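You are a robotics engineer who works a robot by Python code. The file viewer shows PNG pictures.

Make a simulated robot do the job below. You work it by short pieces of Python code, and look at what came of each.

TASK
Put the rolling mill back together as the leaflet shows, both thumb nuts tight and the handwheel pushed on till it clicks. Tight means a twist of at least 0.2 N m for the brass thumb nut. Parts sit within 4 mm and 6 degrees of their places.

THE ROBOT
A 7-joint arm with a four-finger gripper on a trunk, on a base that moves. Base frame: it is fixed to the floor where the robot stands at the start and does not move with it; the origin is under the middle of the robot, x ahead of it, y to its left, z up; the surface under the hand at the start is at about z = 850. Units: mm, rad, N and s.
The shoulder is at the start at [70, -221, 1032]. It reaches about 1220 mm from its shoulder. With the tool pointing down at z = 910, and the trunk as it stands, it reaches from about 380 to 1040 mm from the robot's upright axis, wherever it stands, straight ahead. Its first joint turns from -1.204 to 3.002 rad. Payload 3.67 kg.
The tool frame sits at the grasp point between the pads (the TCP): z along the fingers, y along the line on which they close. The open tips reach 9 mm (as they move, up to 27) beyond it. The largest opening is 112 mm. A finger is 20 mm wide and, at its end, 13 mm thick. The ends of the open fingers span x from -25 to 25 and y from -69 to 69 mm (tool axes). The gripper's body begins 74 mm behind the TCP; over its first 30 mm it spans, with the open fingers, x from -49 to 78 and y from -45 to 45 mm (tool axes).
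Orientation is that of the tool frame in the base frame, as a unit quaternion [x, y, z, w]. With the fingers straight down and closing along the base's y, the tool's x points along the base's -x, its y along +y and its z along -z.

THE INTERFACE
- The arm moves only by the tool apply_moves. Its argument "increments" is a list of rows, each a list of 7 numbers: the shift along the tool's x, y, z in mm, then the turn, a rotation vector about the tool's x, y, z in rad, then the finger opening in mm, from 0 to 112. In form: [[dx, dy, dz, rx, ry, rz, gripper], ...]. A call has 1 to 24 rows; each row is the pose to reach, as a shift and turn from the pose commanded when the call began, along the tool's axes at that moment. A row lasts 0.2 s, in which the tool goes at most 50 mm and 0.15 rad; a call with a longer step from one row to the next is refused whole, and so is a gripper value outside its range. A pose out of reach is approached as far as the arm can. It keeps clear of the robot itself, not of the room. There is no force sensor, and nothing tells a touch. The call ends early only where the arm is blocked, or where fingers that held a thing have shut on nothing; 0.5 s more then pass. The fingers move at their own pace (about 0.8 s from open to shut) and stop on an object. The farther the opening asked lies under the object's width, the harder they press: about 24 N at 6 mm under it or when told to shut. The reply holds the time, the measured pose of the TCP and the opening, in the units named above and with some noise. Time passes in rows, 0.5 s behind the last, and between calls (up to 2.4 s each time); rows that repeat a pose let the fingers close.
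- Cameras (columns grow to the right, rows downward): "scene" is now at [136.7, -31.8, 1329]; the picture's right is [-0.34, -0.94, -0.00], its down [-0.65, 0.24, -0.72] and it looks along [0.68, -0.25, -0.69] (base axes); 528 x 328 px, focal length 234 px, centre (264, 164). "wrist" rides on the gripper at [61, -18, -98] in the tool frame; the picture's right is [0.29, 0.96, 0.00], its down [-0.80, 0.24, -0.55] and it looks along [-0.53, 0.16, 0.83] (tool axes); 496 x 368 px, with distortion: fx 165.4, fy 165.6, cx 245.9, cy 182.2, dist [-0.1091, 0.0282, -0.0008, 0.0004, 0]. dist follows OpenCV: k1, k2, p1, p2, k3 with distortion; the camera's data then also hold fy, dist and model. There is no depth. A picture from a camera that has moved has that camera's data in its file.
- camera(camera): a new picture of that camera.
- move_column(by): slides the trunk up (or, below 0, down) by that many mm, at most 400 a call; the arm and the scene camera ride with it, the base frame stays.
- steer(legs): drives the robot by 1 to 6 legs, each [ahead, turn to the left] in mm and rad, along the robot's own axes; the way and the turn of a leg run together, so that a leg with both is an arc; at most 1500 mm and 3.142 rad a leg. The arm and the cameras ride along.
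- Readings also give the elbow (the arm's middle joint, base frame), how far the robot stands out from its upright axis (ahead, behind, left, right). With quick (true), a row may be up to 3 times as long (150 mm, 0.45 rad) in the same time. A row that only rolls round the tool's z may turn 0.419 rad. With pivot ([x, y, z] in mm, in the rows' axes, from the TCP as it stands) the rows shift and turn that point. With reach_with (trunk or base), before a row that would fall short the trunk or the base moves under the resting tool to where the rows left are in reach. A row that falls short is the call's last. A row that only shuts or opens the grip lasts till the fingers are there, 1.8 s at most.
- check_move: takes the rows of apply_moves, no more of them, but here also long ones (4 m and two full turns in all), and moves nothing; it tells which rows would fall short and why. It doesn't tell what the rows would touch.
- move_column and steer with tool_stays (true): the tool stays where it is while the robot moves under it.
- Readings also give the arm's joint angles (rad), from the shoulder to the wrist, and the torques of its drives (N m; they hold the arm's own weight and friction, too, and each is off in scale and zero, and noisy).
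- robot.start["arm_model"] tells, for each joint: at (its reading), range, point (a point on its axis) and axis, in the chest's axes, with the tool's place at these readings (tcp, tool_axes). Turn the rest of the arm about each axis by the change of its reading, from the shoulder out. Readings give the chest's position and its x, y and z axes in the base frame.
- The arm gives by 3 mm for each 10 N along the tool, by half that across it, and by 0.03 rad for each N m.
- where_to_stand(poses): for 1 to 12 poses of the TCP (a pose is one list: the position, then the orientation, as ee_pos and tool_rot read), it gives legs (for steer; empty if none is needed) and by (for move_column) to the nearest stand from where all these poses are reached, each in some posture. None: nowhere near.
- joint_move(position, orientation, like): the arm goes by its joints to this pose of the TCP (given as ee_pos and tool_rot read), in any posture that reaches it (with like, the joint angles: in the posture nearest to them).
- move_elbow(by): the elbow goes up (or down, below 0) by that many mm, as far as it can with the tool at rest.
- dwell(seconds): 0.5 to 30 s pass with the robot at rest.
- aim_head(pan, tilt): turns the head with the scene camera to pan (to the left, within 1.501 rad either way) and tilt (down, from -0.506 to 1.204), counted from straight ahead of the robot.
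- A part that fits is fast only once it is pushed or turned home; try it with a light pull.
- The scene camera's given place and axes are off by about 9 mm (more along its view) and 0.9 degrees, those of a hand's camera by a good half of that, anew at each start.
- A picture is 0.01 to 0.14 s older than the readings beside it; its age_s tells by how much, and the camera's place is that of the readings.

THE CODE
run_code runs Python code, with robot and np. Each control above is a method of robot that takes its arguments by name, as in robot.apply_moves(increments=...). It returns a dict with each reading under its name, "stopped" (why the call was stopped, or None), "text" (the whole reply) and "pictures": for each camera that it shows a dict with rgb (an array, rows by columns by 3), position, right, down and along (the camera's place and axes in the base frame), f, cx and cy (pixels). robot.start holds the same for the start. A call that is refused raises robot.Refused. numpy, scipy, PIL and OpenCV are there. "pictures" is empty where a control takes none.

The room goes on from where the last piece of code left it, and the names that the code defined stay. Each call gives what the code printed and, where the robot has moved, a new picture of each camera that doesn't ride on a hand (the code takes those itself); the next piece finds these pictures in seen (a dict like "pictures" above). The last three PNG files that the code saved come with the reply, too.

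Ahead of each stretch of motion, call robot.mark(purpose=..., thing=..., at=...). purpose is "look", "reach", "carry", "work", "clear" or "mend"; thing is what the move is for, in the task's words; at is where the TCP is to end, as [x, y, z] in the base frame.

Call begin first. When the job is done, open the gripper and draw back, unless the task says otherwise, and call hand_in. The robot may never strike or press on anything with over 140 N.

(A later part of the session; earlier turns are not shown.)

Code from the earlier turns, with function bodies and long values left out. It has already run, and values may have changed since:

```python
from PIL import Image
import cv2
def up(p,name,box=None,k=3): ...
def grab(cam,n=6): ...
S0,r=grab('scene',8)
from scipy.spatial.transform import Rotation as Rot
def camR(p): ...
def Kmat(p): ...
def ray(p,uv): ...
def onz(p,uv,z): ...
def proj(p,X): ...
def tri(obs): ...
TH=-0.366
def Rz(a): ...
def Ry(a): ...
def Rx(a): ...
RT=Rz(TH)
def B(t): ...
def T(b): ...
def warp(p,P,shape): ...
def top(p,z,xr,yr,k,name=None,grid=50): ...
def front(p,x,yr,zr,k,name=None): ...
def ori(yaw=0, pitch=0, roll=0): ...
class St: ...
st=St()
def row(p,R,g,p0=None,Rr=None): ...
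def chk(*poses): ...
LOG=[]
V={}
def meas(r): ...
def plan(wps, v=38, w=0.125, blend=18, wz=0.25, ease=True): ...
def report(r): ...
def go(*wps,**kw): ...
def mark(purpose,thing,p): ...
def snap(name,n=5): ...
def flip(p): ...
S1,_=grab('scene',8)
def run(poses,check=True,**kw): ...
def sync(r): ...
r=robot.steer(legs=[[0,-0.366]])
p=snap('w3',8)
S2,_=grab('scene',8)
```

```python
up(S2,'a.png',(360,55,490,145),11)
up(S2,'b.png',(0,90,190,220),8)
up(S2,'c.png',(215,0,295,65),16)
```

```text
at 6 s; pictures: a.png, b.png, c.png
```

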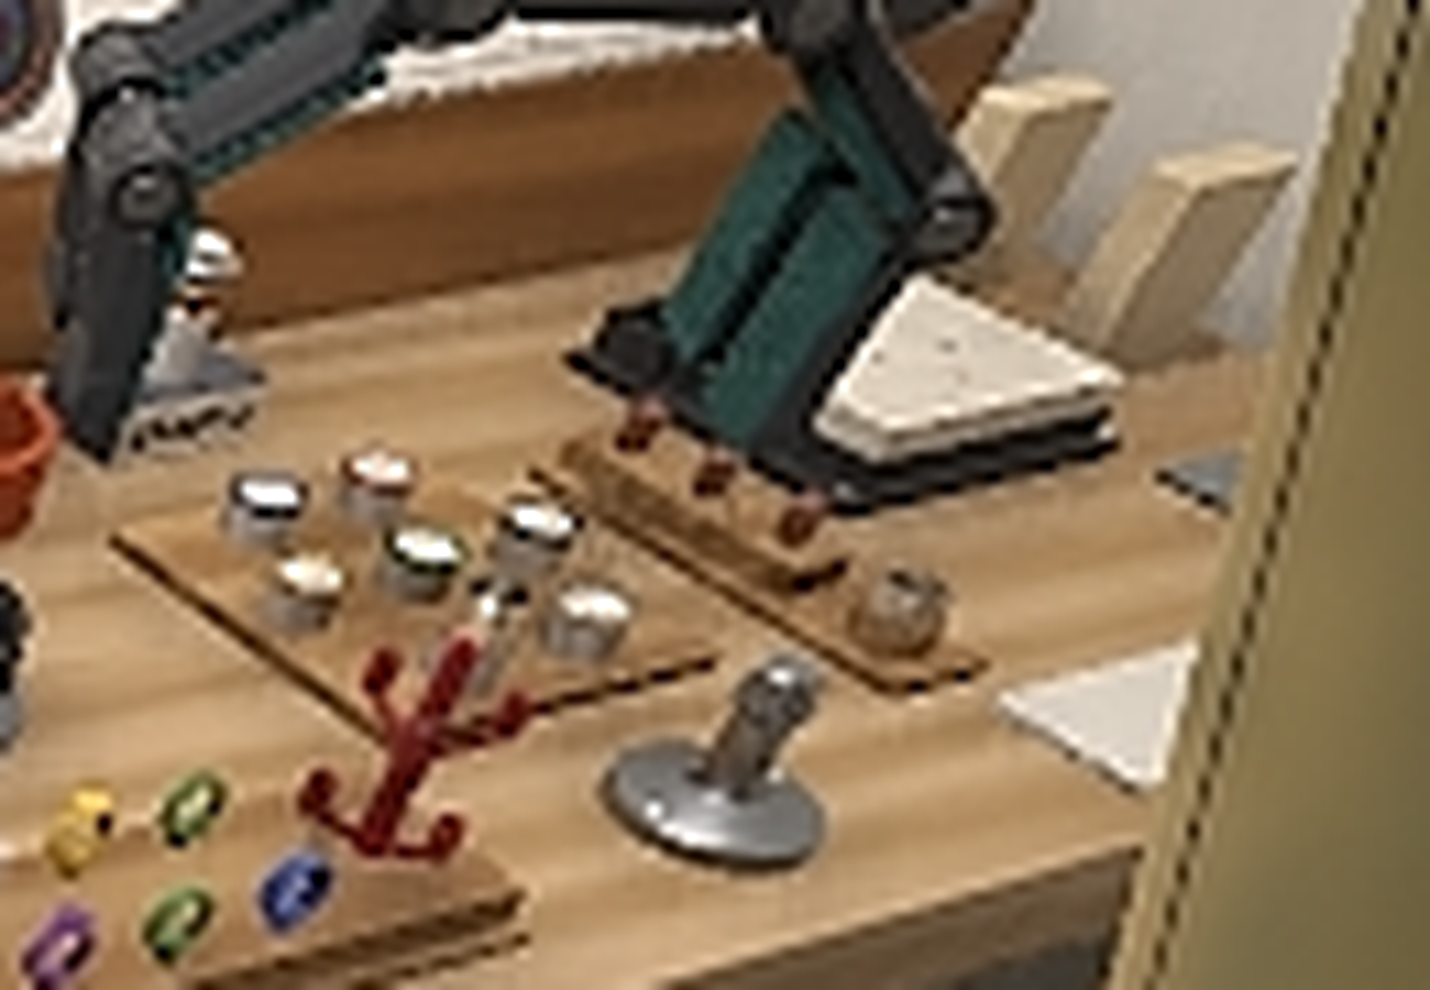

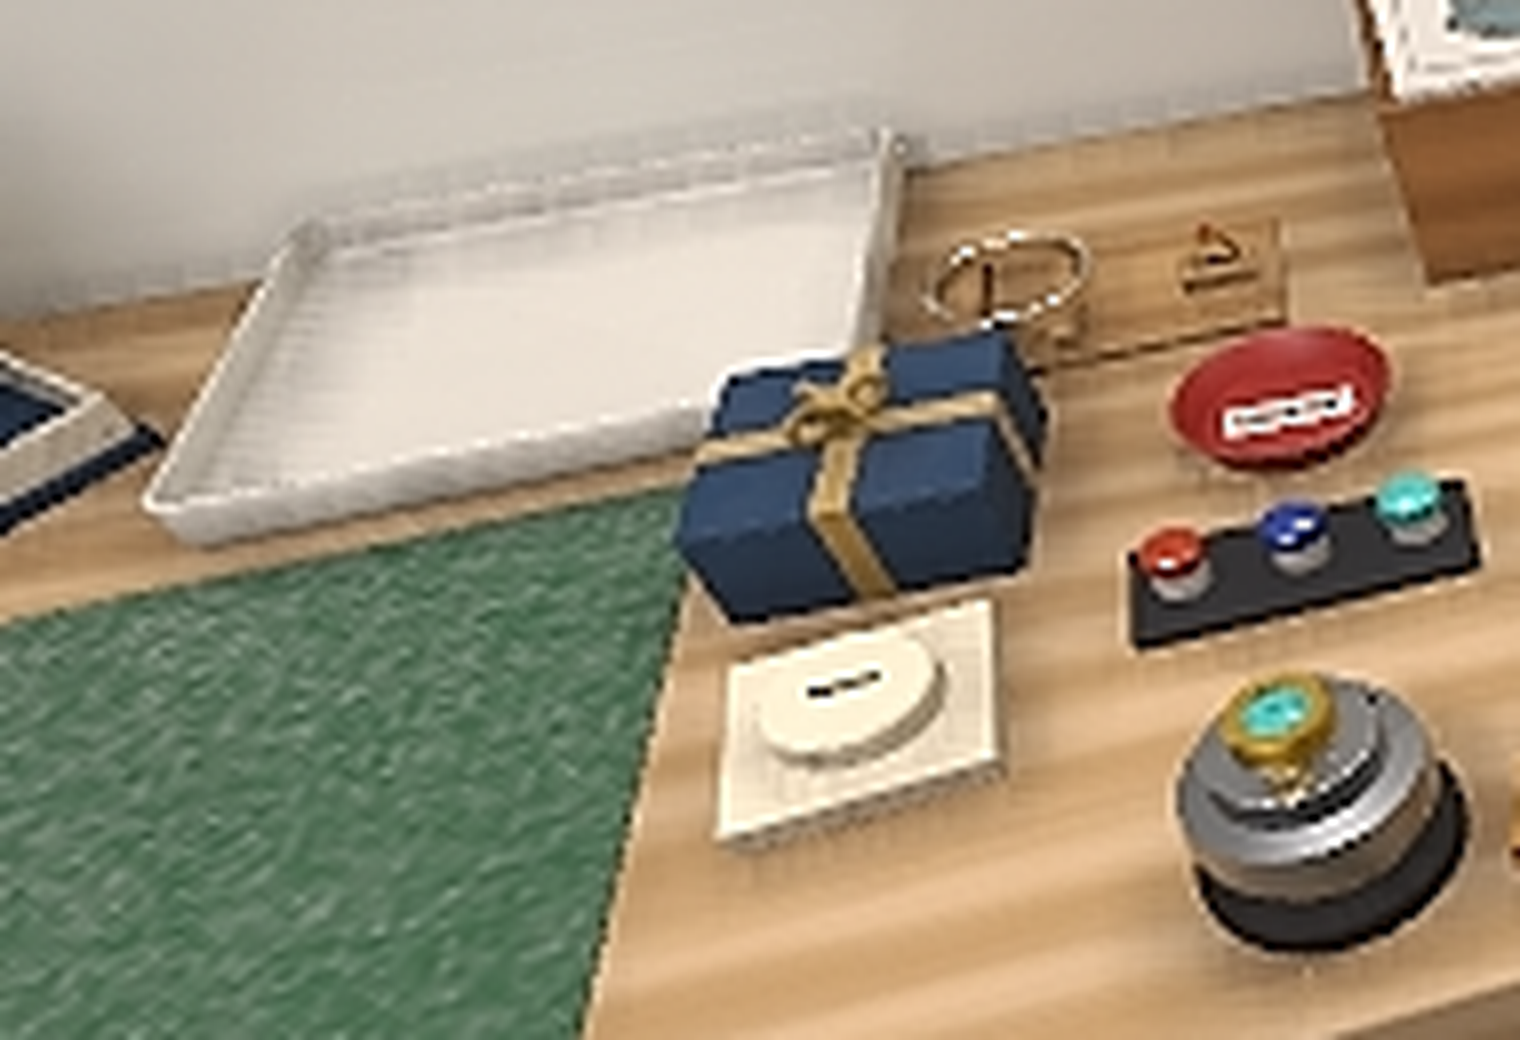

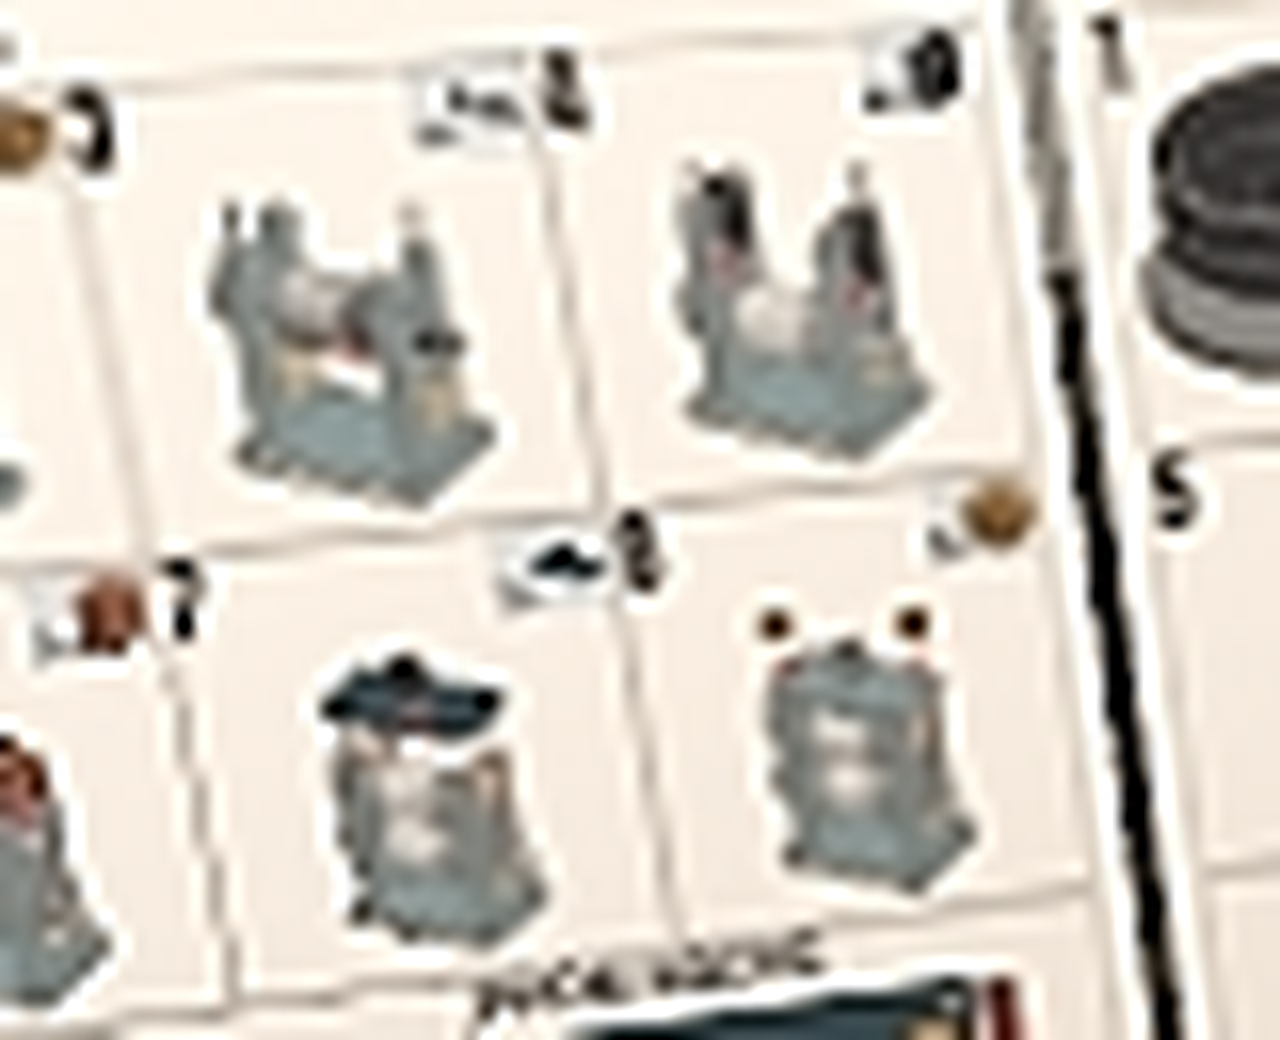

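```python
def gam(a,g=0.6): return (255*(a/255.)**g).astype(np.uint8)
up(gam(flip(V['w3'])),'a.png',(370,100,496,240),8)
up(gam(flip(V['w3'])),'b.png',(215,155,295,215),14)
up(gam(S0['rgb']),'c.png',(0,20,160,210),6)
```

```text
at 6 s; pictures: a.png, b.png, c.png
```

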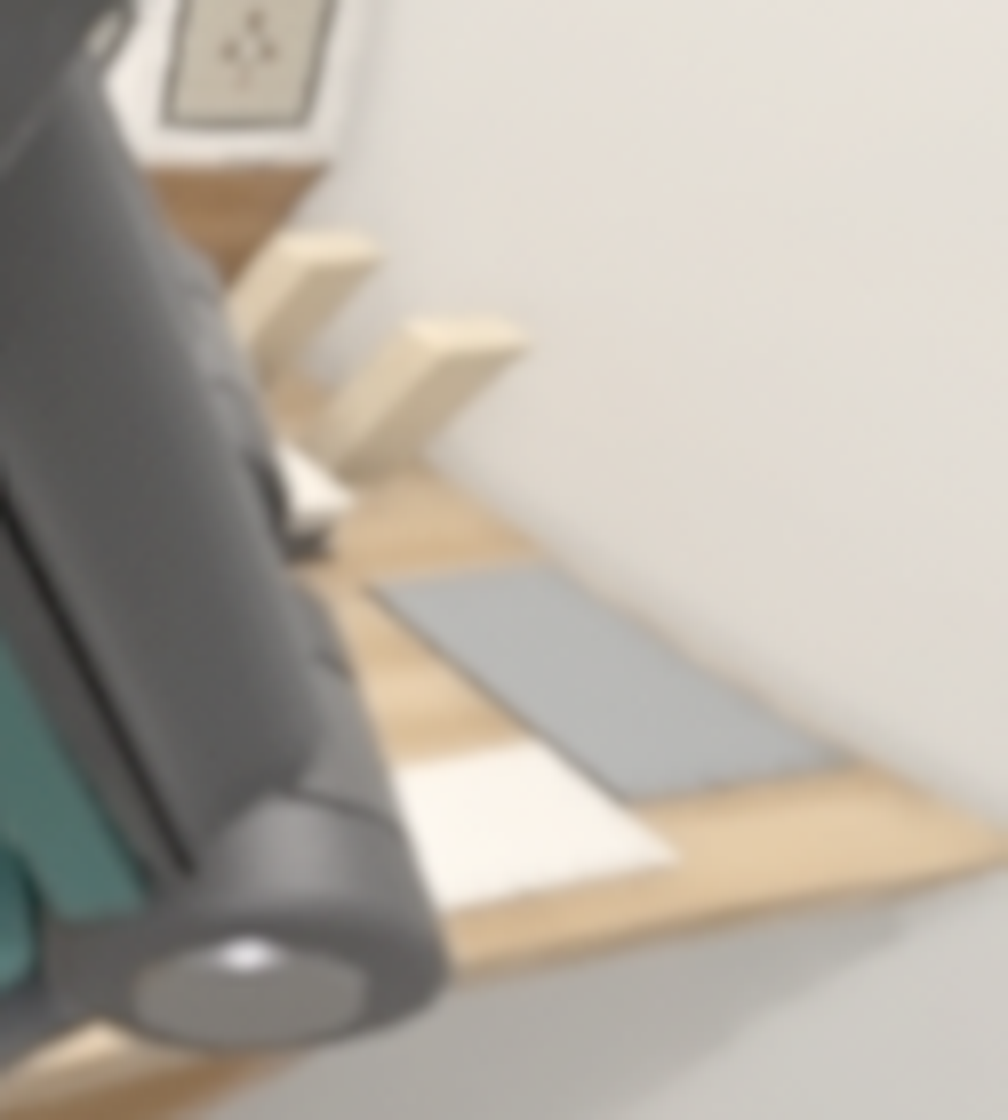

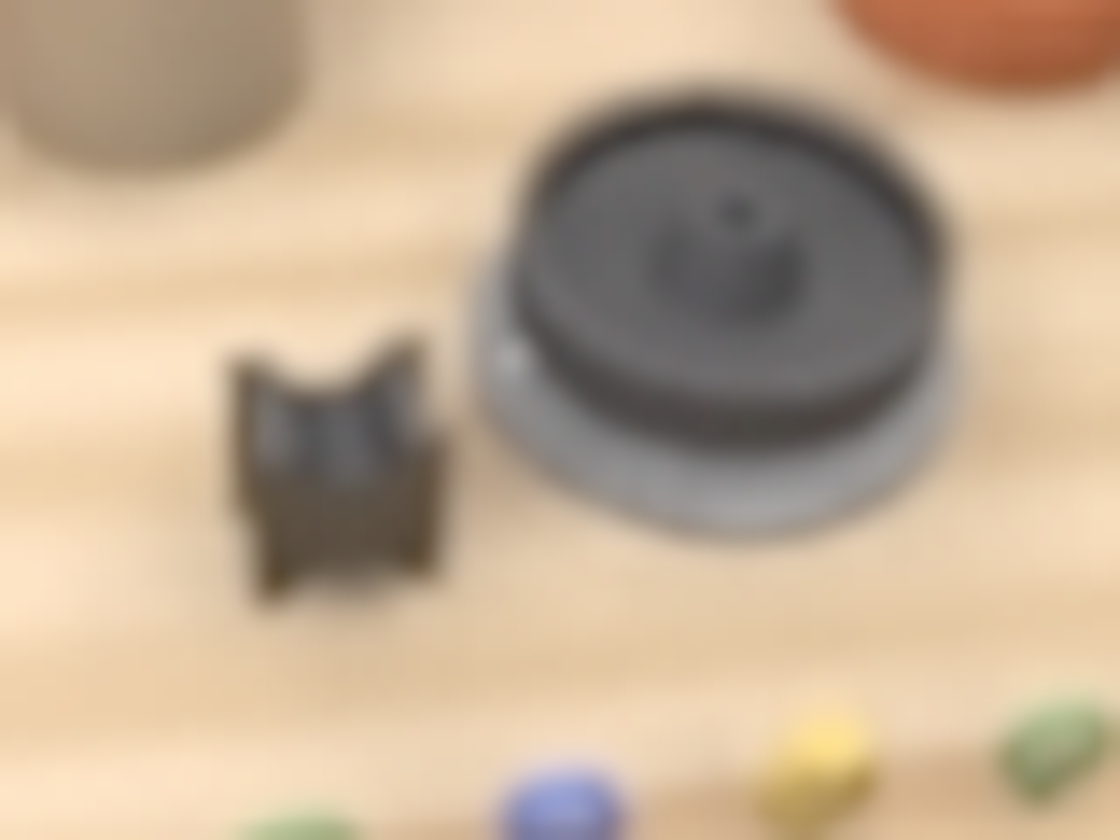

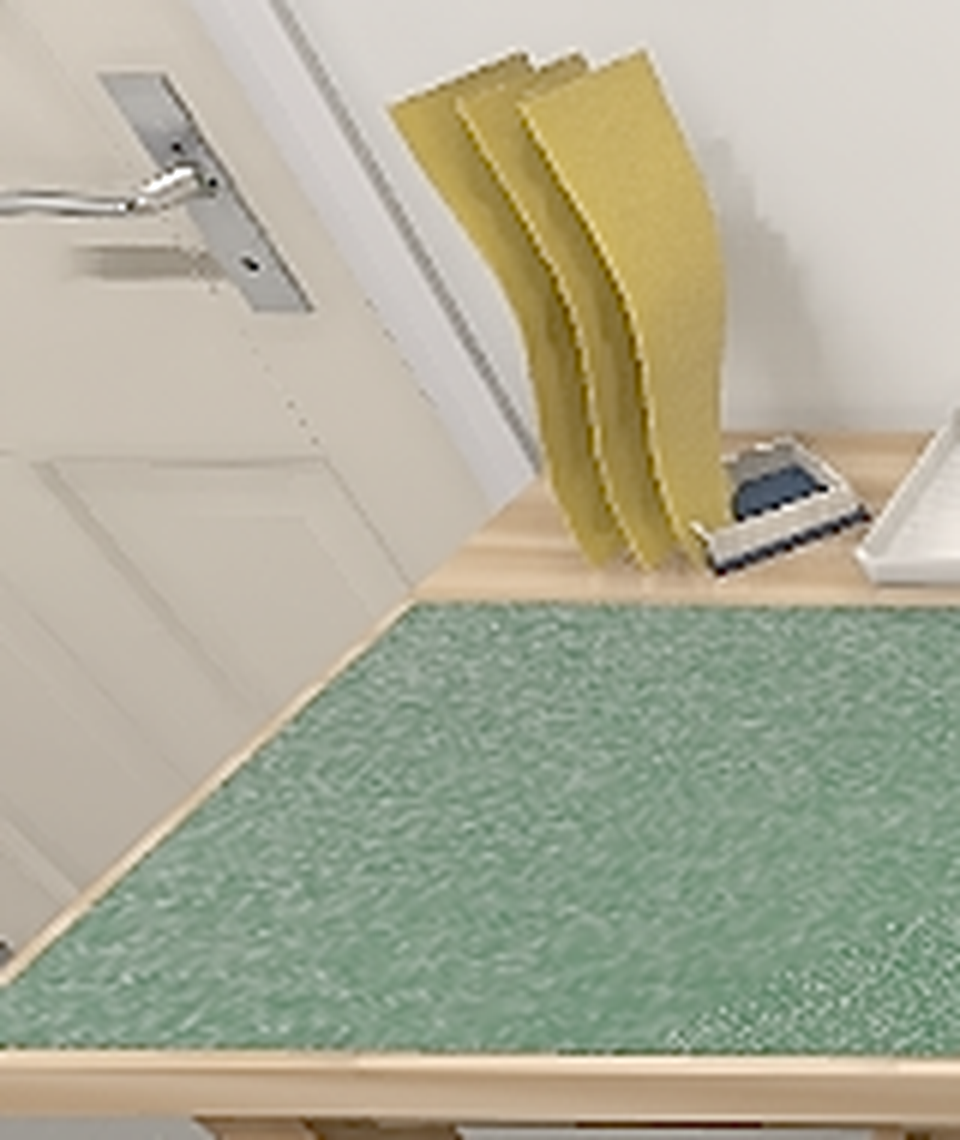

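```python
AM=robot.start['arm_model']
def fk(q):
    R=np.eye(3); t=np.zeros(3); pts=[]; axs=[]
    for i in range(7):
        a=np.array(AM['axis'][i]); a=a/np.linalg.norm(a); c=np.array(AM['point'][i])
        pts.append(R@c+t); axs.append(R@a)
        Ri=Rot.from_rotvec(a*(q[i]-AM['at'][i])).as_matrix()
        t=R@(c-Ri@c)+t; R=R@Ri
    return R@np.array(AM['tcp'])+t, R@np.array(AM['tool_axes']).T, np.array(pts), np.array(axs)
def fkr(r):
    p,R,_,_=fk(r['joint angles']); C=np.array(r['chest axes']).T
    return T(C@p+r['chest position']),RT.T@C@R
for n,p in V.items():
    print(n,p['tR'].T@(T(p['position'])-p['tp']),Rot.from_matrix(p['tR'].T@RT.T@camR(p)).as_rotvec()*1000)
for r in [robot.start]+[l[3] for l in LOG]:
    a,Ra=fkr(r); b,Rb=meas(r); print(a-b,Rot.from_matrix(Ra@Rb.T).as_rotvec()*1000)
chk(((545,-215,1000),ori()),((535,-200,885),ori()),((560,-200,1060),ori()),((797,-230,1060),ori()),((797,-230,950),ori()),((797,-230,1060),ori()),((560,0,1040),ori()),((540,0,885),ori(-.2)))
```

```text
w0 [ 61.74 -17.48 -98.7 ] [-504.63 -374.85 1241.12]
w1 [ 60.52 -18.37 -99.31] [-503.51 -373.21 1241.27]
w2 [ 60.33 -18.93 -99.48] [-503.53 -376.53 1239.63]
w3 [ 61.14 -18.89 -97.54] [-502.67 -376.56 1238.52]
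[-1.04  1.13  0.06] [ 0.92 -2.02 -2.49]
[-0.95  1.61  0.5 ] [ 0.86 -0.29 -1.53]
[-0.48  0.57  0.57] [-1.91  1.25  0.94]
[-0.11  0.24 -0.73] [-2.9  -0.49 -0.05]
would fall short: row 1, 2, 3, 4 (row 1: the arm would meet the robot's body; short by 297.0 mm and 0.506 rad; another posture of the arm reaches the last pose; with reach_with the robot looks for a place from which the rows are in reach)
at 6 s; pictures: scene
```

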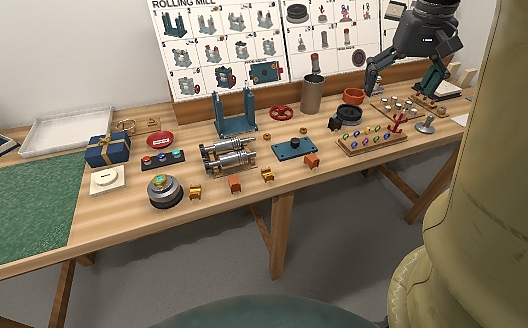

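```python
from scipy.optimize import least_squares
def F3(x,y): return (495-((x+.5)/3-.5),367-((y+.5)/3-.5))   # flipped x3 picture -> raw pixel
def N3(x,y): return ((x+.5)/3-.5,(y+.5)/3-.5)
OBS={
 'nut1':{'w0':N3(482,37),'w1':F3(577,1086),'w2':F3(730,701),'w3':F3(428,581)},
 'nut2':{'w2':F3(911,750),'w3':F3(580,574)},
 'bFL':{'w0':N3(629,272),'w1':F3(358,936),'w2':F3(577,603),'w3':F3(288,551)},
 'bFR':{'w0':N3(475,159),'w1':F3(567,945),'w2':F3(720,628)},
 'hBL':{'w2':F3(724,787),'w3':F3(423,638)},'hBR':{'w2':F3(888,816),'w3':F3(560,622)},
 'hFL':{'w2':F3(707,868),'w3':F3(410,695)},'hFR':{'w2':F3(886,901),'w3':F3(558,677)},
 'Lknob':{'w0':N3(112,287),'w1':F3(733,634),'w2':F3(869,411)},
 'Lnut1':{'w0':N3(225,317),'w1':F3(675,658),'w2':F3(820,427)},
 'Lnut2':{'w1':F3(793,613),'w2':F3(921,398),'w3':F3(538,309)},
 'hub':{'w0':N3(230,106),'w1':F3(776,833),'w2':F3(882,582)},
 'pinFR':{'w0':N3(354,184),'w1':F3(524,821),'w2':F3(717,494)},
 'studBR':{'w0':N3(304,277),'w1':F3(545,708),'w2':F3(734,428)},
 'studFL':{'w0':N3(541,322),'w1':F3(271,783),'w3':F3(187,402)},
 'gem':{'w0':N3(833,351),'w2':F3(374,607),'w3':F3(35,609)},
 'sprue':{'w1':F3(1192,1027),'w2':F3(1200,747),'w3':F3(803,510)},
}
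def crop(p,uv,h=10,k=8,g=1.0):
    xs=uv[0]-(np.arange(2*h*k)-h*k)/k; ys=uv[1]-(np.arange(2*h*k)-h*k)/k
    X,Y=np.meshgrid(xs,ys); return gam(cv2.remap(p['rgb'],X.astype(np.float32),Y.astype(np.float32),cv2.INTER_CUBIC),g)
def sheet(items,name,cols=10,h=9,k=8):
    tiles=[]
    for lab,p,uv in items:
        c=crop(p,uv,h,k).copy(); cv2.drawMarker(c,(h*k,h*k),(0,255,0),cv2.MARKER_CROSS,9,1); cv2.putText(c,lab,(2,11),0,.42,(255,0,255),1); tiles.append(c)
    while len(tiles)%cols: tiles.append(np.zeros_like(tiles[0]))
    Image.fromarray(np.vstack([np.hstack(tiles[i:i+cols]) for i in range(0,len(tiles),cols)])).save(name)
def blob(p,uv,sign=-1,s=1.6,ch=None):
    g=p['rgb'].astype(float); g=g.mean(2) if ch is None else g[:,:,ch]
    d=sign*(cv2.GaussianBlur(g,(0,0),s*.7)-cv2.GaussianBlur(g,(0,0),s*1.3)).astype(np.float32)
    o=np.arange(-1.5,1.51,.05); X,Y=np.meshgrid(uv[0]+o,uv[1]+o)
    from scipy.ndimage import map_coordinates
    z=map_coordinates(d,[Y,X],order=3); i=np.unravel_index(z.argmax(),z.shape); return (X[i],Y[i])
for n in ['nut1','nut2','hBL','hBR','hFL','hFR']:
    for v in OBS[n]: OBS[n][v]=blob(V[v],OBS[n][v])
for n in ['bFL','bFR']:
    for v in OBS[n]:
        if v!='w3': OBS[n][v]=blob(V[v],OBS[n][v],1,1.4,2)
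sheet([(n+' '+v,V[v],uv) for n in OBS for v,uv in OBS[n].items()],'a.png')
CAL=np.zeros(6)
def cal(p,c=None,d=None):
    c=CAL if c is None else c
    R=camR(p); q=dict(p); pos=p['position']+R@c[:3]; R=R@Rot.from_rotvec(c[3:]/1000).as_matrix()
    if d is not None: pos=pos+d[:3]; R=Rot.from_rotvec(d[3:]/1000).as_matrix()@R
    q['position']=pos; q['right'],q['down'],q['along']=R.T; return q
def bundle(sp=.3,sr=.7,show=True):
    names=list(OBS); views=sorted({v for n in OBS for v in OBS[n]})
    X0=np.array([tri([(cal(V[v]),uv) for v,uv in OBS[n].items()])[0] for n in names])
    def res(x,det=False):
        c=x[:6]; D=x[6:6+6*len(views)].reshape(-1,6); X=x[6+6*len(views):].reshape(-1,3)
        out=[c/np.array([4,4,5,9,9,9]),(D/np.array([sp]*3+[sr]*3)).ravel()]; dd={}
        for j,v in enumerate(views):
            q=cal(V[v],c,D[j]); idx=[i for i,n in enumerate(names) if v in OBS[n]]
            e=proj(q,X[idx])-np.array([OBS[names[i]][v] for i in idx]); out.append(e.ravel()/.3)
            for i,ee in zip(idx,e): dd.setdefault(names[i],{})[v]=round(float(np.linalg.norm(ee)),2)
        return dd if det else np.concatenate(out)
    s=least_squares(res,np.r_[CAL,np.zeros(6*len(views)),X0.ravel()],loss='soft_l1',f_scale=2)
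    sd=np.sqrt(np.diag(np.linalg.inv(s.jac.T@s.jac))); dd=res(s.x,True)
    X=s.x[6+6*len(views):].reshape(-1,3)
    if show:
        print('cal',s.x[:6],'sd',sd[:6],'cost',s.cost)
        for j,v in enumerate(views): print(v,s.x[6+6*j:12+6*j])
        for i,n in enumerate(names): print(n,T(X[i]),dd[n])
    return s.x[:6],{n:T(X[i]) for i,n in enumerate(names)},{v:s.x[6+6*j:12+6*j] for j,v in enumerate(views)}
CAL,PT,DV=bundle()
```

```text
cal [  1.79   1.35  -4.39 -13.38   2.77  -6.9 ] sd [2.17 2.32 2.61 2.87 3.1  2.17] cost 19.609764039732635
w0 [ 0.09  0.05  0.04 -0.12 -0.35  0.13]
w1 [-0.08 -0.13 -0.18 -0.09  0.24 -0.14]
w2 [-0.16  0.12 -0.01  0.06  0.46  0.3 ]
w3 [ 0.14 -0.03  0.15  0.13 -0.63 -0.28]
nut1 [ 698.14 -258.68  870.91] {'w0': 0.27, 'w1': 0.19, 'w2': 0.12, 'w3': 0.1}
nut2 [ 687.42 -388.24  870.92] {'w2': 0.08, 'w3': 0.09}
bFL [ 754.9  -117.85  868.59] {'w0': 0.1, 'w1': 0.23, 'w2': 0.33, 'w3': 0.39}
bFR [ 756.55 -237.84  869.12] {'w0': 0.14, 'w1': 0.18, 'w2': 0.2}
hBL [ 640.18 -267.34  867.68] {'w2': 0.02, 'w3': 0.02}
hBR [ 641.9  -373.62  868.27] {'w2': 0.0, 'w3': 0.0}
hFL [ 591.47 -268.45  867.92] {'w2': 0.08, 'w3': 0.09}
hFR [ 593.81 -374.62  867.69] {'w2': 0.09, 'w3': 0.11}
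Lknob [ 903.05 -324.46  990.17] {'w0': 0.23, 'w1': 0.1, 'w2': 0.32}
Lnut1 [ 894.53 -288.03  973.67] {'w0': 0.08, 'w1': 0.16, 'w2': 0.32}
Lnut2 [ 911.87 -362.84 1004.64] {'w1': 0.15, 'w2': 0.09, 'w3': 0.15}
hub [ 821.26 -362.95  884.86] {'w0': 0.32, 'w1': 0.72, 'w2': 0.44}
pinFR [ 775.67 -231.22  991.15] {'w0': 0.64, 'w1': 0.57, 'w2': 0.27}
studBR [ 822.64 -230.62 1010.33] {'w0': 0.13, 'w1': 0.27, 'w2': 0.39}
studFL [ 772.91 -125.4  1009.71] {'w0': 0.22, 'w1': 0.3, 'w3': 0.22}
gem [704.24  32.6  879.11] {'w0': 0.04, 'w2': 0.21, 'w3': 0.17}
sprue [ 714.67 -589.53  893.76] {'w1': 0.16, 'w2': 0.2, 'w3': 0.03}
at 6 s; pictures: a.png
```

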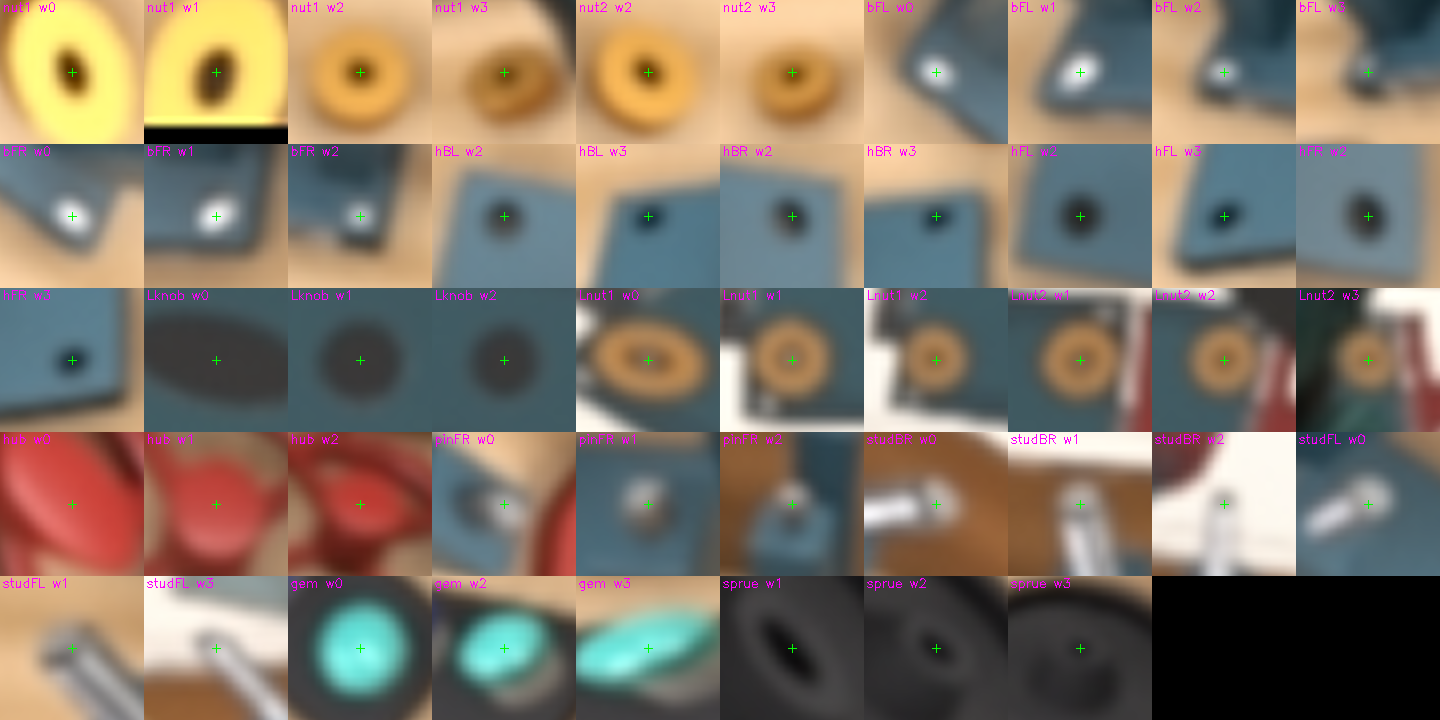

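```python
# re-base the table frame on the measured table direction
def rebase(th):
    global TH,RT
    D=Rz(th).T@RT; TH=th; RT=Rz(th)
    st.p=D@st.p; st.R=D@st.R; st.mp=D@st.mp; st.mR=D@st.mR
    for p in V.values():
        for k in ['tp','tR','cp','cR']: p[k]=D@p[k]
rebase(-0.349)
def mount():
    ps=[p['tR'].T@(T(p['position'])-p['tp']) for p in V.values()]
    Rs=Rot.from_matrix([p['tR'].T@RT.T@camR(p) for p in V.values()]).mean().as_matrix()
    return np.mean(ps,0),Rs
MP,MR=mount(); print(MP,MR.T)
def toolpose(p):
    R=RT.T@camR(p)@MR.T; return T(p['position'])-R@MP,R
def toolcam(p,c=None):
    q=dict(p); q['position']=MP; q['right'],q['down'],q['along']=MR.T; return cal(q,c)
def view(p,box,k,name=None,pts=None,lines=None,g=1.0):
    # box in flipped pixel coordinates; pts/lines in raw pixel coordinates
    im=np.array(Image.fromarray(gam(flip(p),g)).crop(box).resize((int((box[2]-box[0])*k),int((box[3]-box[1])*k)),Image.BICUBIC))
    f=lambda uv:(int(round(((495-uv[0]-box[0]+.5)*k-.5)*16)),int(round(((367-uv[1]-box[1]+.5)*k-.5)*16)))
    if pts is not None:
        for uv in pts: cv2.circle(im,f(uv),40,(255,0,255),-1,cv2.LINE_AA,4)
    if lines is not None:
        for L,col in lines:
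            for a,b in zip(L[:-1],L[1:]):
                if np.abs(np.r_[a,b]).max()<2000: cv2.line(im,f(a),f(b),col,1,cv2.LINE_AA,4)
    if name: Image.fromarray(im).save(name)
    return im
def unview(box,k,x,y): return (495-((x+.5)/k-.5+box[0]),367-((y+.5)/k-.5+box[1]))
tips=np.array([(x,y,9) for y in (56,-56) for x in (25,5,-5,-25)],float)
uv=proj(toolcam(V['w3']),tips)
view(V['w3'],(110,100,220,215),10,'a.png',uv,g=.7);view(V['w2'],(300,140,410,260),10,'b.png',uv,g=.7);
```

```text
[ 60.93 -18.42 -98.76] [[ 0.29  0.96  0.  ]
 [-0.8   0.24 -0.55]
 [-0.53  0.16  0.83]]
at 6 s; pictures: a.png, b.png
```

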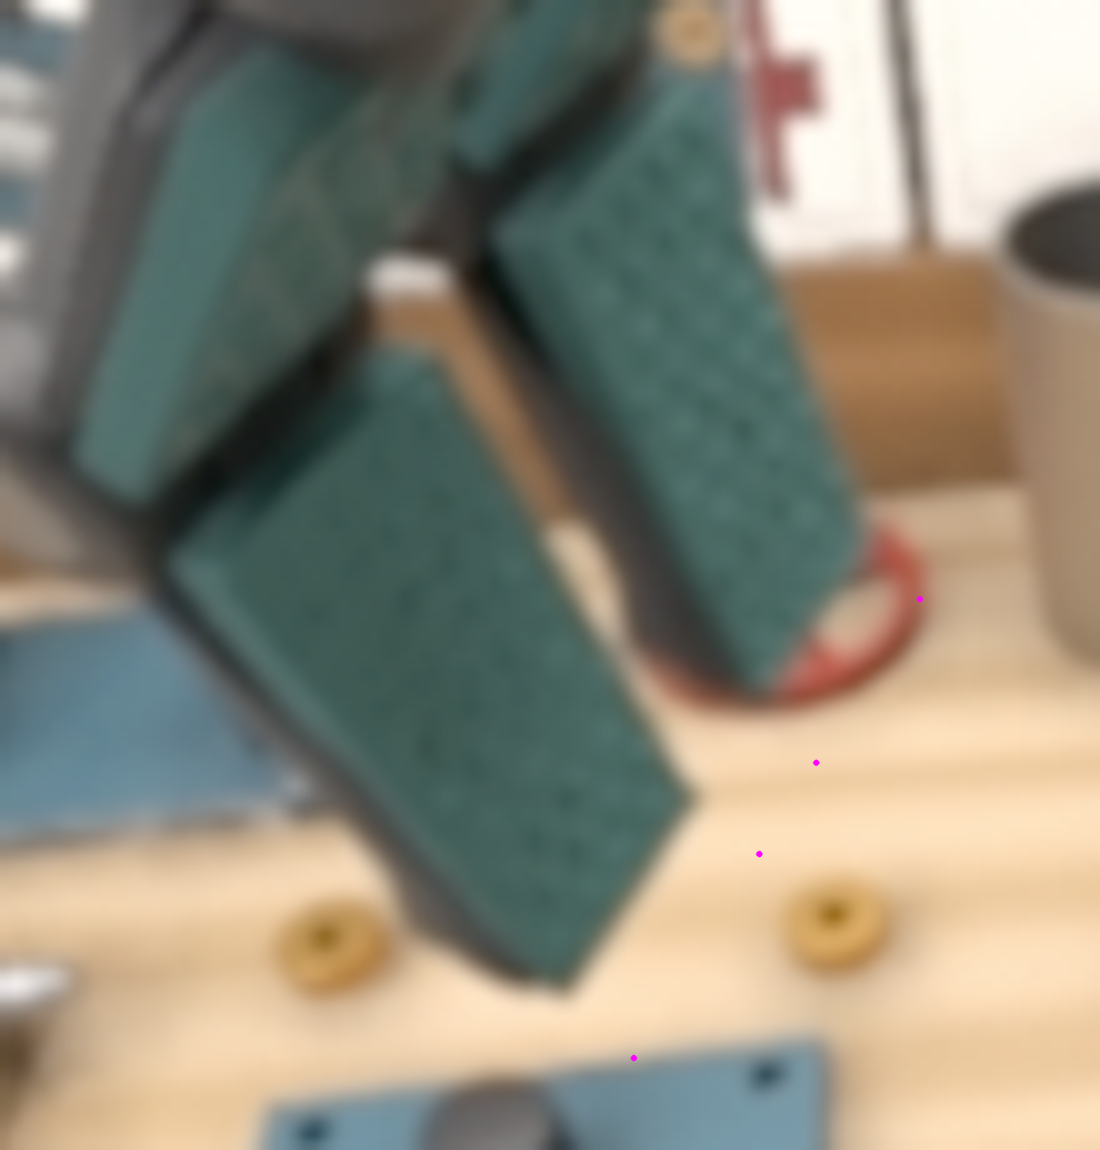

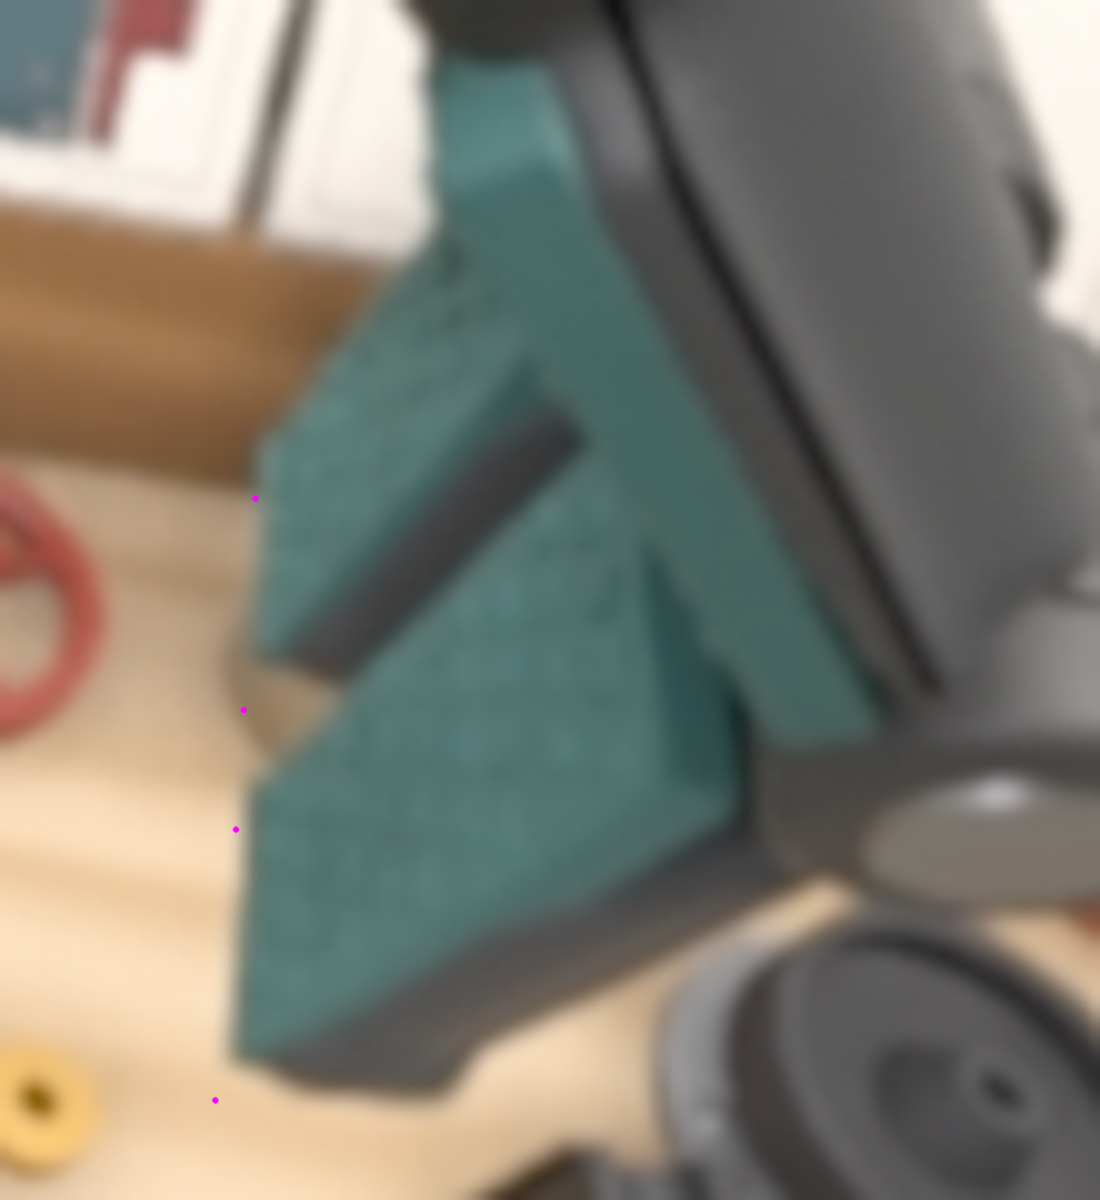

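```python
b1=(110,100,220,215); b2=(300,140,410,260)
TIP=np.array([unview(b1,10,*a) for a in [(567,998),(702,797),(768,697),(874,535)]]+[unview(b2,10,*a) for a in [(229,1062),(247,785),(252,668),(259,447)]])
TIPS=[(TIP,56.,9.,1.0,4.0)]   # pixels, half opening, tip z, their sigmas
def bundle(sp=.3,sr=.7,show=True):
    names=list(OBS); views=sorted({v for n in OBS for v in OBS[n]})
    X0=np.array([tri([(cal(V[v]),uv) for v,uv in OBS[n].items()])[0] for n in names])
    ne=2+2*len(TIPS)
    def res(x,det=False):
        c=x[:6]; D=x[6:6+6*len(views)].reshape(-1,6); X=x[6+6*len(views):-ne].reshape(-1,3); E=x[-ne:]
        out=[c/np.array([4,4,5,9,9,9]),(D/np.array([sp]*3+[sr]*3)).ravel(),(E[:2]-[25,5])/.7]; dd={}
        tc=toolcam(V['w0'],c)
        for k,(uv,h,z,sh,sz) in enumerate(TIPS):
            hh,zz=E[2+2*k:4+2*k]
            e=np.nan_to_num(proj(tc,[(xx,y,zz) for y in (hh,-hh) for xx in (E[0],E[1],-E[1],-E[0])])-uv)
            out+= [e.ravel()/.35,[(hh-h)/sh,(zz-z)/sz]]; dd['tip%d'%k]=np.linalg.norm(e,axis=1)
        for j,v in enumerate(views):
            q=cal(V[v],c,D[j]); idx=[i for i,n in enumerate(names) if v in OBS[n]]
            e=proj(q,X[idx])-np.array([OBS[names[i]][v] for i in idx]); out.append(e.ravel()/.3)
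            for i,ee in zip(idx,e): dd.setdefault(names[i],{})[v]=round(float(np.linalg.norm(ee)),2)
        return dd if det else np.concatenate(out)
    s=least_squares(res,np.r_[CAL,np.zeros(6*len(views)),X0.ravel(),25,5,np.ravel([t[1:3] for t in TIPS])],loss='soft_l1',f_scale=2)
    sd=np.sqrt(np.diag(np.linalg.inv(s.jac.T@s.jac))); dd=res(s.x,True)
    X=s.x[6+6*len(views):-ne].reshape(-1,3)
    print('cal',s.x[:6],'sd',sd[:6],'cost',s.cost,'fingers',s.x[-ne:],sd[-ne:],[dd['tip%d'%k] for k in range(len(TIPS))])
    if show:
        for j,v in enumerate(views): print(v,s.x[6+6*j:12+6*j])
        for i,n in enumerate(names): print(n,T(X[i]),dd[n])
    return s.x[:6],{n:T(X[i]) for i,n in enumerate(names)},{v:s.x[6+6*j:12+6*j] for j,v in enumerate(views)}
CAL,PT,DV=bundle()
print(toolcam(V['w0'])['position'])
```

```text
cal [  0.14  -1.56  -0.94 -15.85  -1.07  -8.33] sd [0.38 1.24 1.46 2.66 2.56 1.41] cost 27.29042194751566 fingers [24.69  5.07 56.    5.55] [0.31 0.19 0.63 2.09] [array([0.27, 0.15, 0.54, 0.41, 0.18, 0.09, 0.9 , 0.46])]
w0 [ 0.08  0.08  0.02 -0.04 -0.3   0.09]
w1 [-0.07 -0.06 -0.15 -0.03  0.19 -0.05]
w2 [-0.22  0.12 -0.11  0.13  0.74  0.22]
w3 [ 0.21 -0.14  0.25  0.04 -1.11 -0.51]
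nut1 [ 695.7  -273.58  865.05] {'w0': 0.24, 'w1': 0.18, 'w2': 0.12, 'w3': 0.12}
nut2 [ 682.31 -403.44  865.87] {'w2': 0.05, 'w3': 0.06}
bFL [ 755.37 -133.2   862.35] {'w0': 0.12, 'w1': 0.21, 'w2': 0.32, 'w3': 0.44}
bFR [ 754.79 -253.77  863.34] {'w0': 0.16, 'w1': 0.2, 'w2': 0.2}
hBL [ 637.2  -281.24  861.92] {'w2': 0.0, 'w3': 0.0}
hBR [ 636.9  -387.94  863.05] {'w2': 0.03, 'w3': 0.03}
hFL [ 588.26 -281.47  862.1 ] {'w2': 0.06, 'w3': 0.07}
hFR [ 588.63 -388.05  862.38] {'w2': 0.11, 'w3': 0.13}
Lknob [ 899.76 -343.1   985.88] {'w0': 0.21, 'w1': 0.08, 'w2': 0.33}
Lnut1 [ 891.96 -306.43  969.16] {'w0': 0.07, 'w1': 0.2, 'w2': 0.32}
Lnut2 [ 907.66 -381.67 1000.6 ] {'w1': 0.13, 'w2': 0.14, 'w3': 0.1}
hub [ 817.51 -380.62  879.62] {'w0': 0.32, 'w1': 0.66, 'w2': 0.41}
pinFR [ 773.59 -247.15  986.24] {'w0': 0.62, 'w1': 0.55, 'w2': 0.31}
studBR [ 820.65 -247.37 1005.66] {'w0': 0.13, 'w1': 0.25, 'w2': 0.36}
studFL [ 772.77 -140.87 1004.36] {'w0': 0.25, 'w1': 0.38, 'w3': 0.34}
gem [707.26  19.07 872.02] {'w0': 0.08, 'w2': 0.25, 'w3': 0.16}
sprue [ 705.9  -605.83  889.58] {'w1': 0.13, 'w2': 0.15, 'w3': 0.04}
[ 62.71 -18.81 -98.68]
at 6 s; pictures: none, as the robot has not moved
```

```python
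def boxl(c,s,R=np.eye(3),o=np.zeros(3)):
    c=np.array(c,float); h=np.array(s,float)/2
    sq=np.array([(-1,-1),(1,-1),(1,1),(-1,1),(-1,-1)])
    L=[np.array([(a,b,z) for a,b in sq]) for z in (-1,1)]+[np.array([(a,b,-1),(a,b,1)]) for a,b in sq[:4]]
    return [(l*h+c)@R.T+o for l in L]
def circ(c,r,ax=2,R=np.eye(3),o=np.zeros(3)):
    t=np.linspace(0,2*np.pi,37); P=np.zeros((37,3)); i,j=[k for k in range(3) if k!=ax]; P[:,i]=r*np.cos(t); P[:,j]=r*np.sin(t)
    return [(P+c)@R.T+o]
def dens(l,n=6):
    if len(l)>12: return l
    return np.vstack([np.linspace(a,b,n,endpoint=False) for a,b in zip(l[:-1],l[1:])]+[l[-1:]])
def C(v): return cal(V[v],None,DV.get(v))
def over(v,L,name=None,k=None,m=12,g=.75,box=None,size=900,L2=None):
    p=C(v); U=[proj(p,B(dens(np.array(l,float)))) for l in L]; U2=[proj(p,B(dens(np.array(l,float)))) for l in (L2 or [])]
    A=np.vstack(U+U2); A=np.array([495,367])-A
    if box is None: box=(int(max(A[:,0].min()-m,0)),int(max(A[:,1].min()-m,0)),int(min(A[:,0].max()+m,496)),int(min(A[:,1].max()+m,368)))
    if k is None: k=max(1,int(size/max(box[2]-box[0],box[3]-box[1])))
    st.box=(box,k); print(v,box,k)
    return view(p,box,k,name,lines=[(u,(255,0,255)) for u in U]+[(u,(0,255,0)) for u in U2],g=g)
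def hcat(ims,name):
    H=max(i.shape[0] for i in ims); Image.fromarray(np.hstack([np.pad(i,((0,H-i.shape[0]),(0,4),(0,0))) for i in ims])).save(name)
FR=dict(x=797,y=-194,yaw=0,a=24,b=53.3,px=18,py=18,top=978,base=861,sill=880)
def framel(F=None,side=(1,-1),base=True):
    F=F or FR; R=Rz(F['yaw']); o=np.array([F['x'],F['y'],0]); L=[]
    for sy in side:
        for sx in (1,-1):
            L+=boxl((sx*F['a'],sy*F['b'],(F['top']+F['base'])/2),(F['px'],F['py'],F['top']-F['base']),R,o)
        L+=boxl((0,sy*F['b'],F['sill']),(2*F['a']-F['px'],F['py'],0),R,o)[:1]
    if base: L+=boxl((0,0,F['base']),(96,134,0),R,o)[:1]
    return L
hcat([over('w0',framel(),size=800),over('w1',framel(),size=800)],'a.png')
over('w2',framel(),'b.png')
RNG=np.array(AM['range'])
def ik(p,R,q0,fix=None,r=None):
    r=r or st.last; Cc=np.array(r['chest axes']).T; pc=Cc.T@(B(p)-r['chest position']); Rc=Cc.T@RT@R
    def f(q):
        a,Ra,_,_=fk(q); e=np.r_[a-pc,300*Rot.from_matrix(Ra@Rc.T).as_rotvec(),0.3*(q-q0)]
        return np.r_[e,100*(q[fix[0]]-fix[1])] if fix else e
    s=least_squares(f,np.array(q0,float)); return s.x,T(Cc@fk(s.x)[2][3]+r['chest position'])
for q2 in (0.2,0.45,0.7):
    for P in [(545,-215,1020),(540,0,1040),(797,-194,1050)]:
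        print(P,*ik(P,ori(),st.last['joint angles'],(1,q2)))
```

```text
w0 (269, 219, 399, 331) 6
w1 (76, 224, 213, 331) 5
w2 (169, 131, 260, 224) 9
(545, -215, 1020) [ 2.99  0.2   0.17  2.19 -0.3  -0.85  0.31] [ 175.8  -322.77 1531.14]
(540, 0, 1040) [ 2.8   0.2   0.7   2.07 -0.45 -0.97  0.88] [ 262.59 -308.11 1506.28]
(797, -194, 1050) [ 2.57  0.2   0.33  1.53 -0.37 -1.13  0.32] [ 366.44 -322.37 1444.65]
(545, -215, 1020) [ 2.92  0.45  0.35  2.19 -0.61 -0.98  0.63] [ 197.29 -441.03 1486.08]
(540, 0, 1040) [ 2.48  0.45  1.07  2.07 -0.85 -1.23  1.25] [ 369.38 -427.99 1401.12]
(797, -194, 1050) [ 2.43  0.45  0.7   1.53 -0.77 -1.3   0.6 ] [ 393.87 -436.36 1374.33]
(545, -215, 1020) [ 2.76  0.7   0.61  2.19 -0.86 -1.18  0.88] [ 235.16 -546.25 1402.97]
(540, 0, 1040) [ 2.03  0.56  1.57  2.08 -1.12 -1.59  1.49] [ 469.93 -479.88 1233.85]
(797, -194, 1050) [ 1.89  0.67  1.57  1.54 -1.33 -1.77  0.86] [ 464.79 -527.56 1166.48]
at 6 s; pictures: a.png, b.png
```

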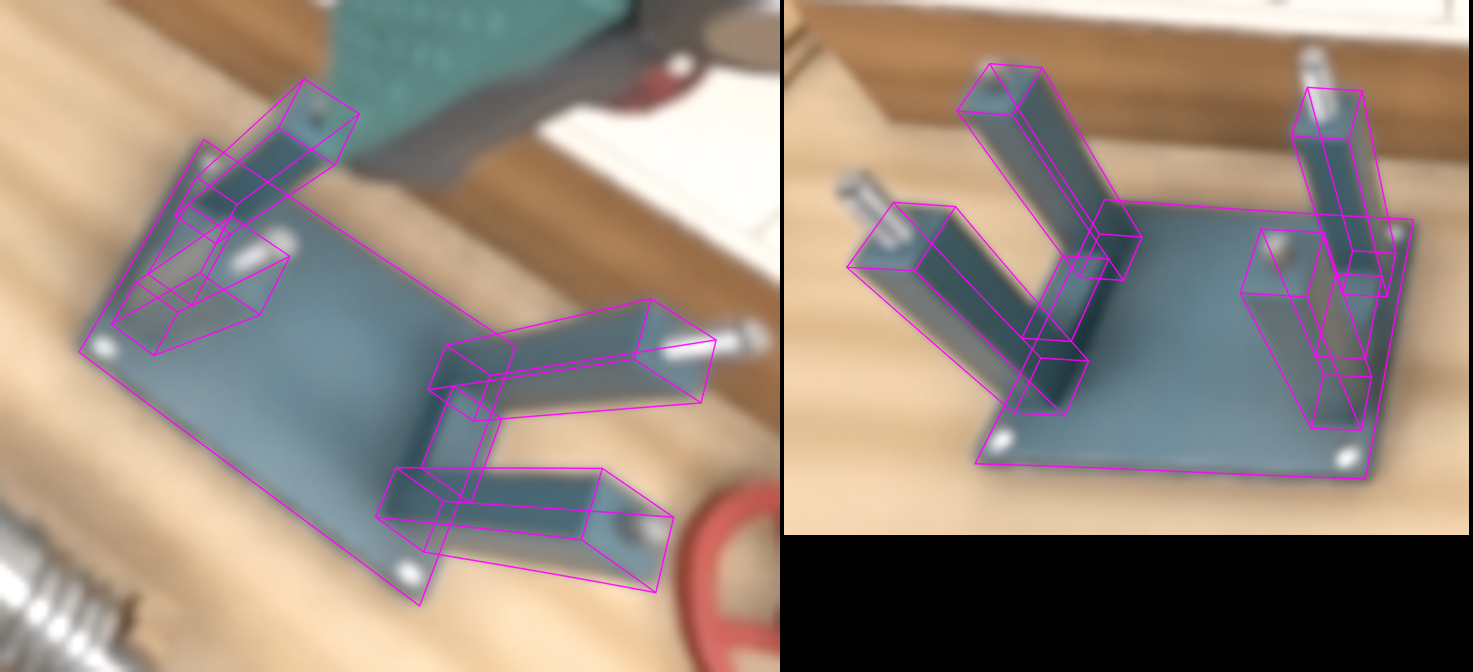

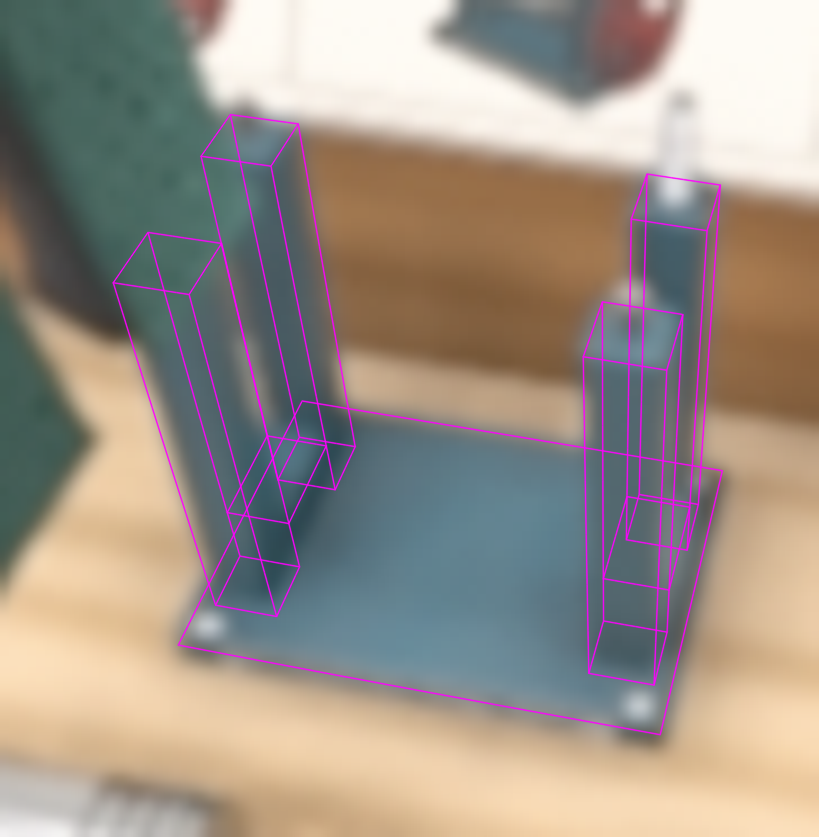

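```python
def quat(R): return [float(x) for x in Rot.from_matrix(RT@R).as_quat()]
P=(530,-210,1000)
mark('reach','brass bearing block',(530,-210,890))
r=robot.move_column(by=100); sync(r)
q,el=ik(P,ori(),st.last['joint angles'],(1,0.35)); print(q,el)
r=robot.joint_move(position=[float(x) for x in B(P)],orientation=quat(ori()),like=[float(x) for x in q])
st.p=np.array(P,float); st.R=ori(); report(r); print(r['text'])
p=snap('w4',8); up(flip(p),'a.png',None,3)
S3,_=grab('scene',8); up(S3,'b.png',None,3)
```

```text
t 8.0 cmd [ 469.78 -492.34 1207.  ] err [0. 0. 0.] rot mrad [0. 0. 0.] open 112.1 stopped None
   q [2.96, -0.244, -0.777, 2.147, 0.405, -0.935, -0.492] tau [20.72, -4.33, -7.05, -15.4, -0.32, -0.2, -0.24] chest z 1133.5
[ 2.78  0.35  0.26  2.31 -0.7  -0.67  0.69] [ 268.78 -396.74 1580.19]
t 11.0 cmd [ 530. -210. 1000.] err [-0.99  0.57  0.6 ] rot mrad [-4.  1.  3.] open 112.1 stopped None
   q [2.765, 0.384, 0.291, 2.304, -0.75, -0.703, 0.744] tau [28.4, -7.64, 5.81, -10.04, -0.29, -0.57, -0.46] chest z 1133.2
clock: 11.0
ee_pos: [425.5, -377.7, 1000.6]
tool_rot: [0.172, 0.985, -0.002, -0.001]
opening: 112.1
joint angles: [2.765, 0.384, 0.291, 2.304, -0.75, -0.703, 0.744]
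joint torques: [28.4, -7.64, 5.81, -10.04, -0.29, -0.57, -0.46]
elbow: [112.2, -482.5, 1575.3]
trunk travel left (down, up): [-581.0, 259.0]
robot x, y, heading: [-2.1, 2.1, -0.37]
stands out: [606.0, 280.0, 300.0, 491.0]
chest position: [0.3, -1.0, 1133.2]
chest axes: [[0.9308, -0.3656, -0.0001], [0.3656, 0.9308, 0.0004], [-0.0001, -0.0004, 1.0]]
head pan, tilt: [-0.349, 0.761]
at 11 s; pictures: scene, a.png, b.png
```

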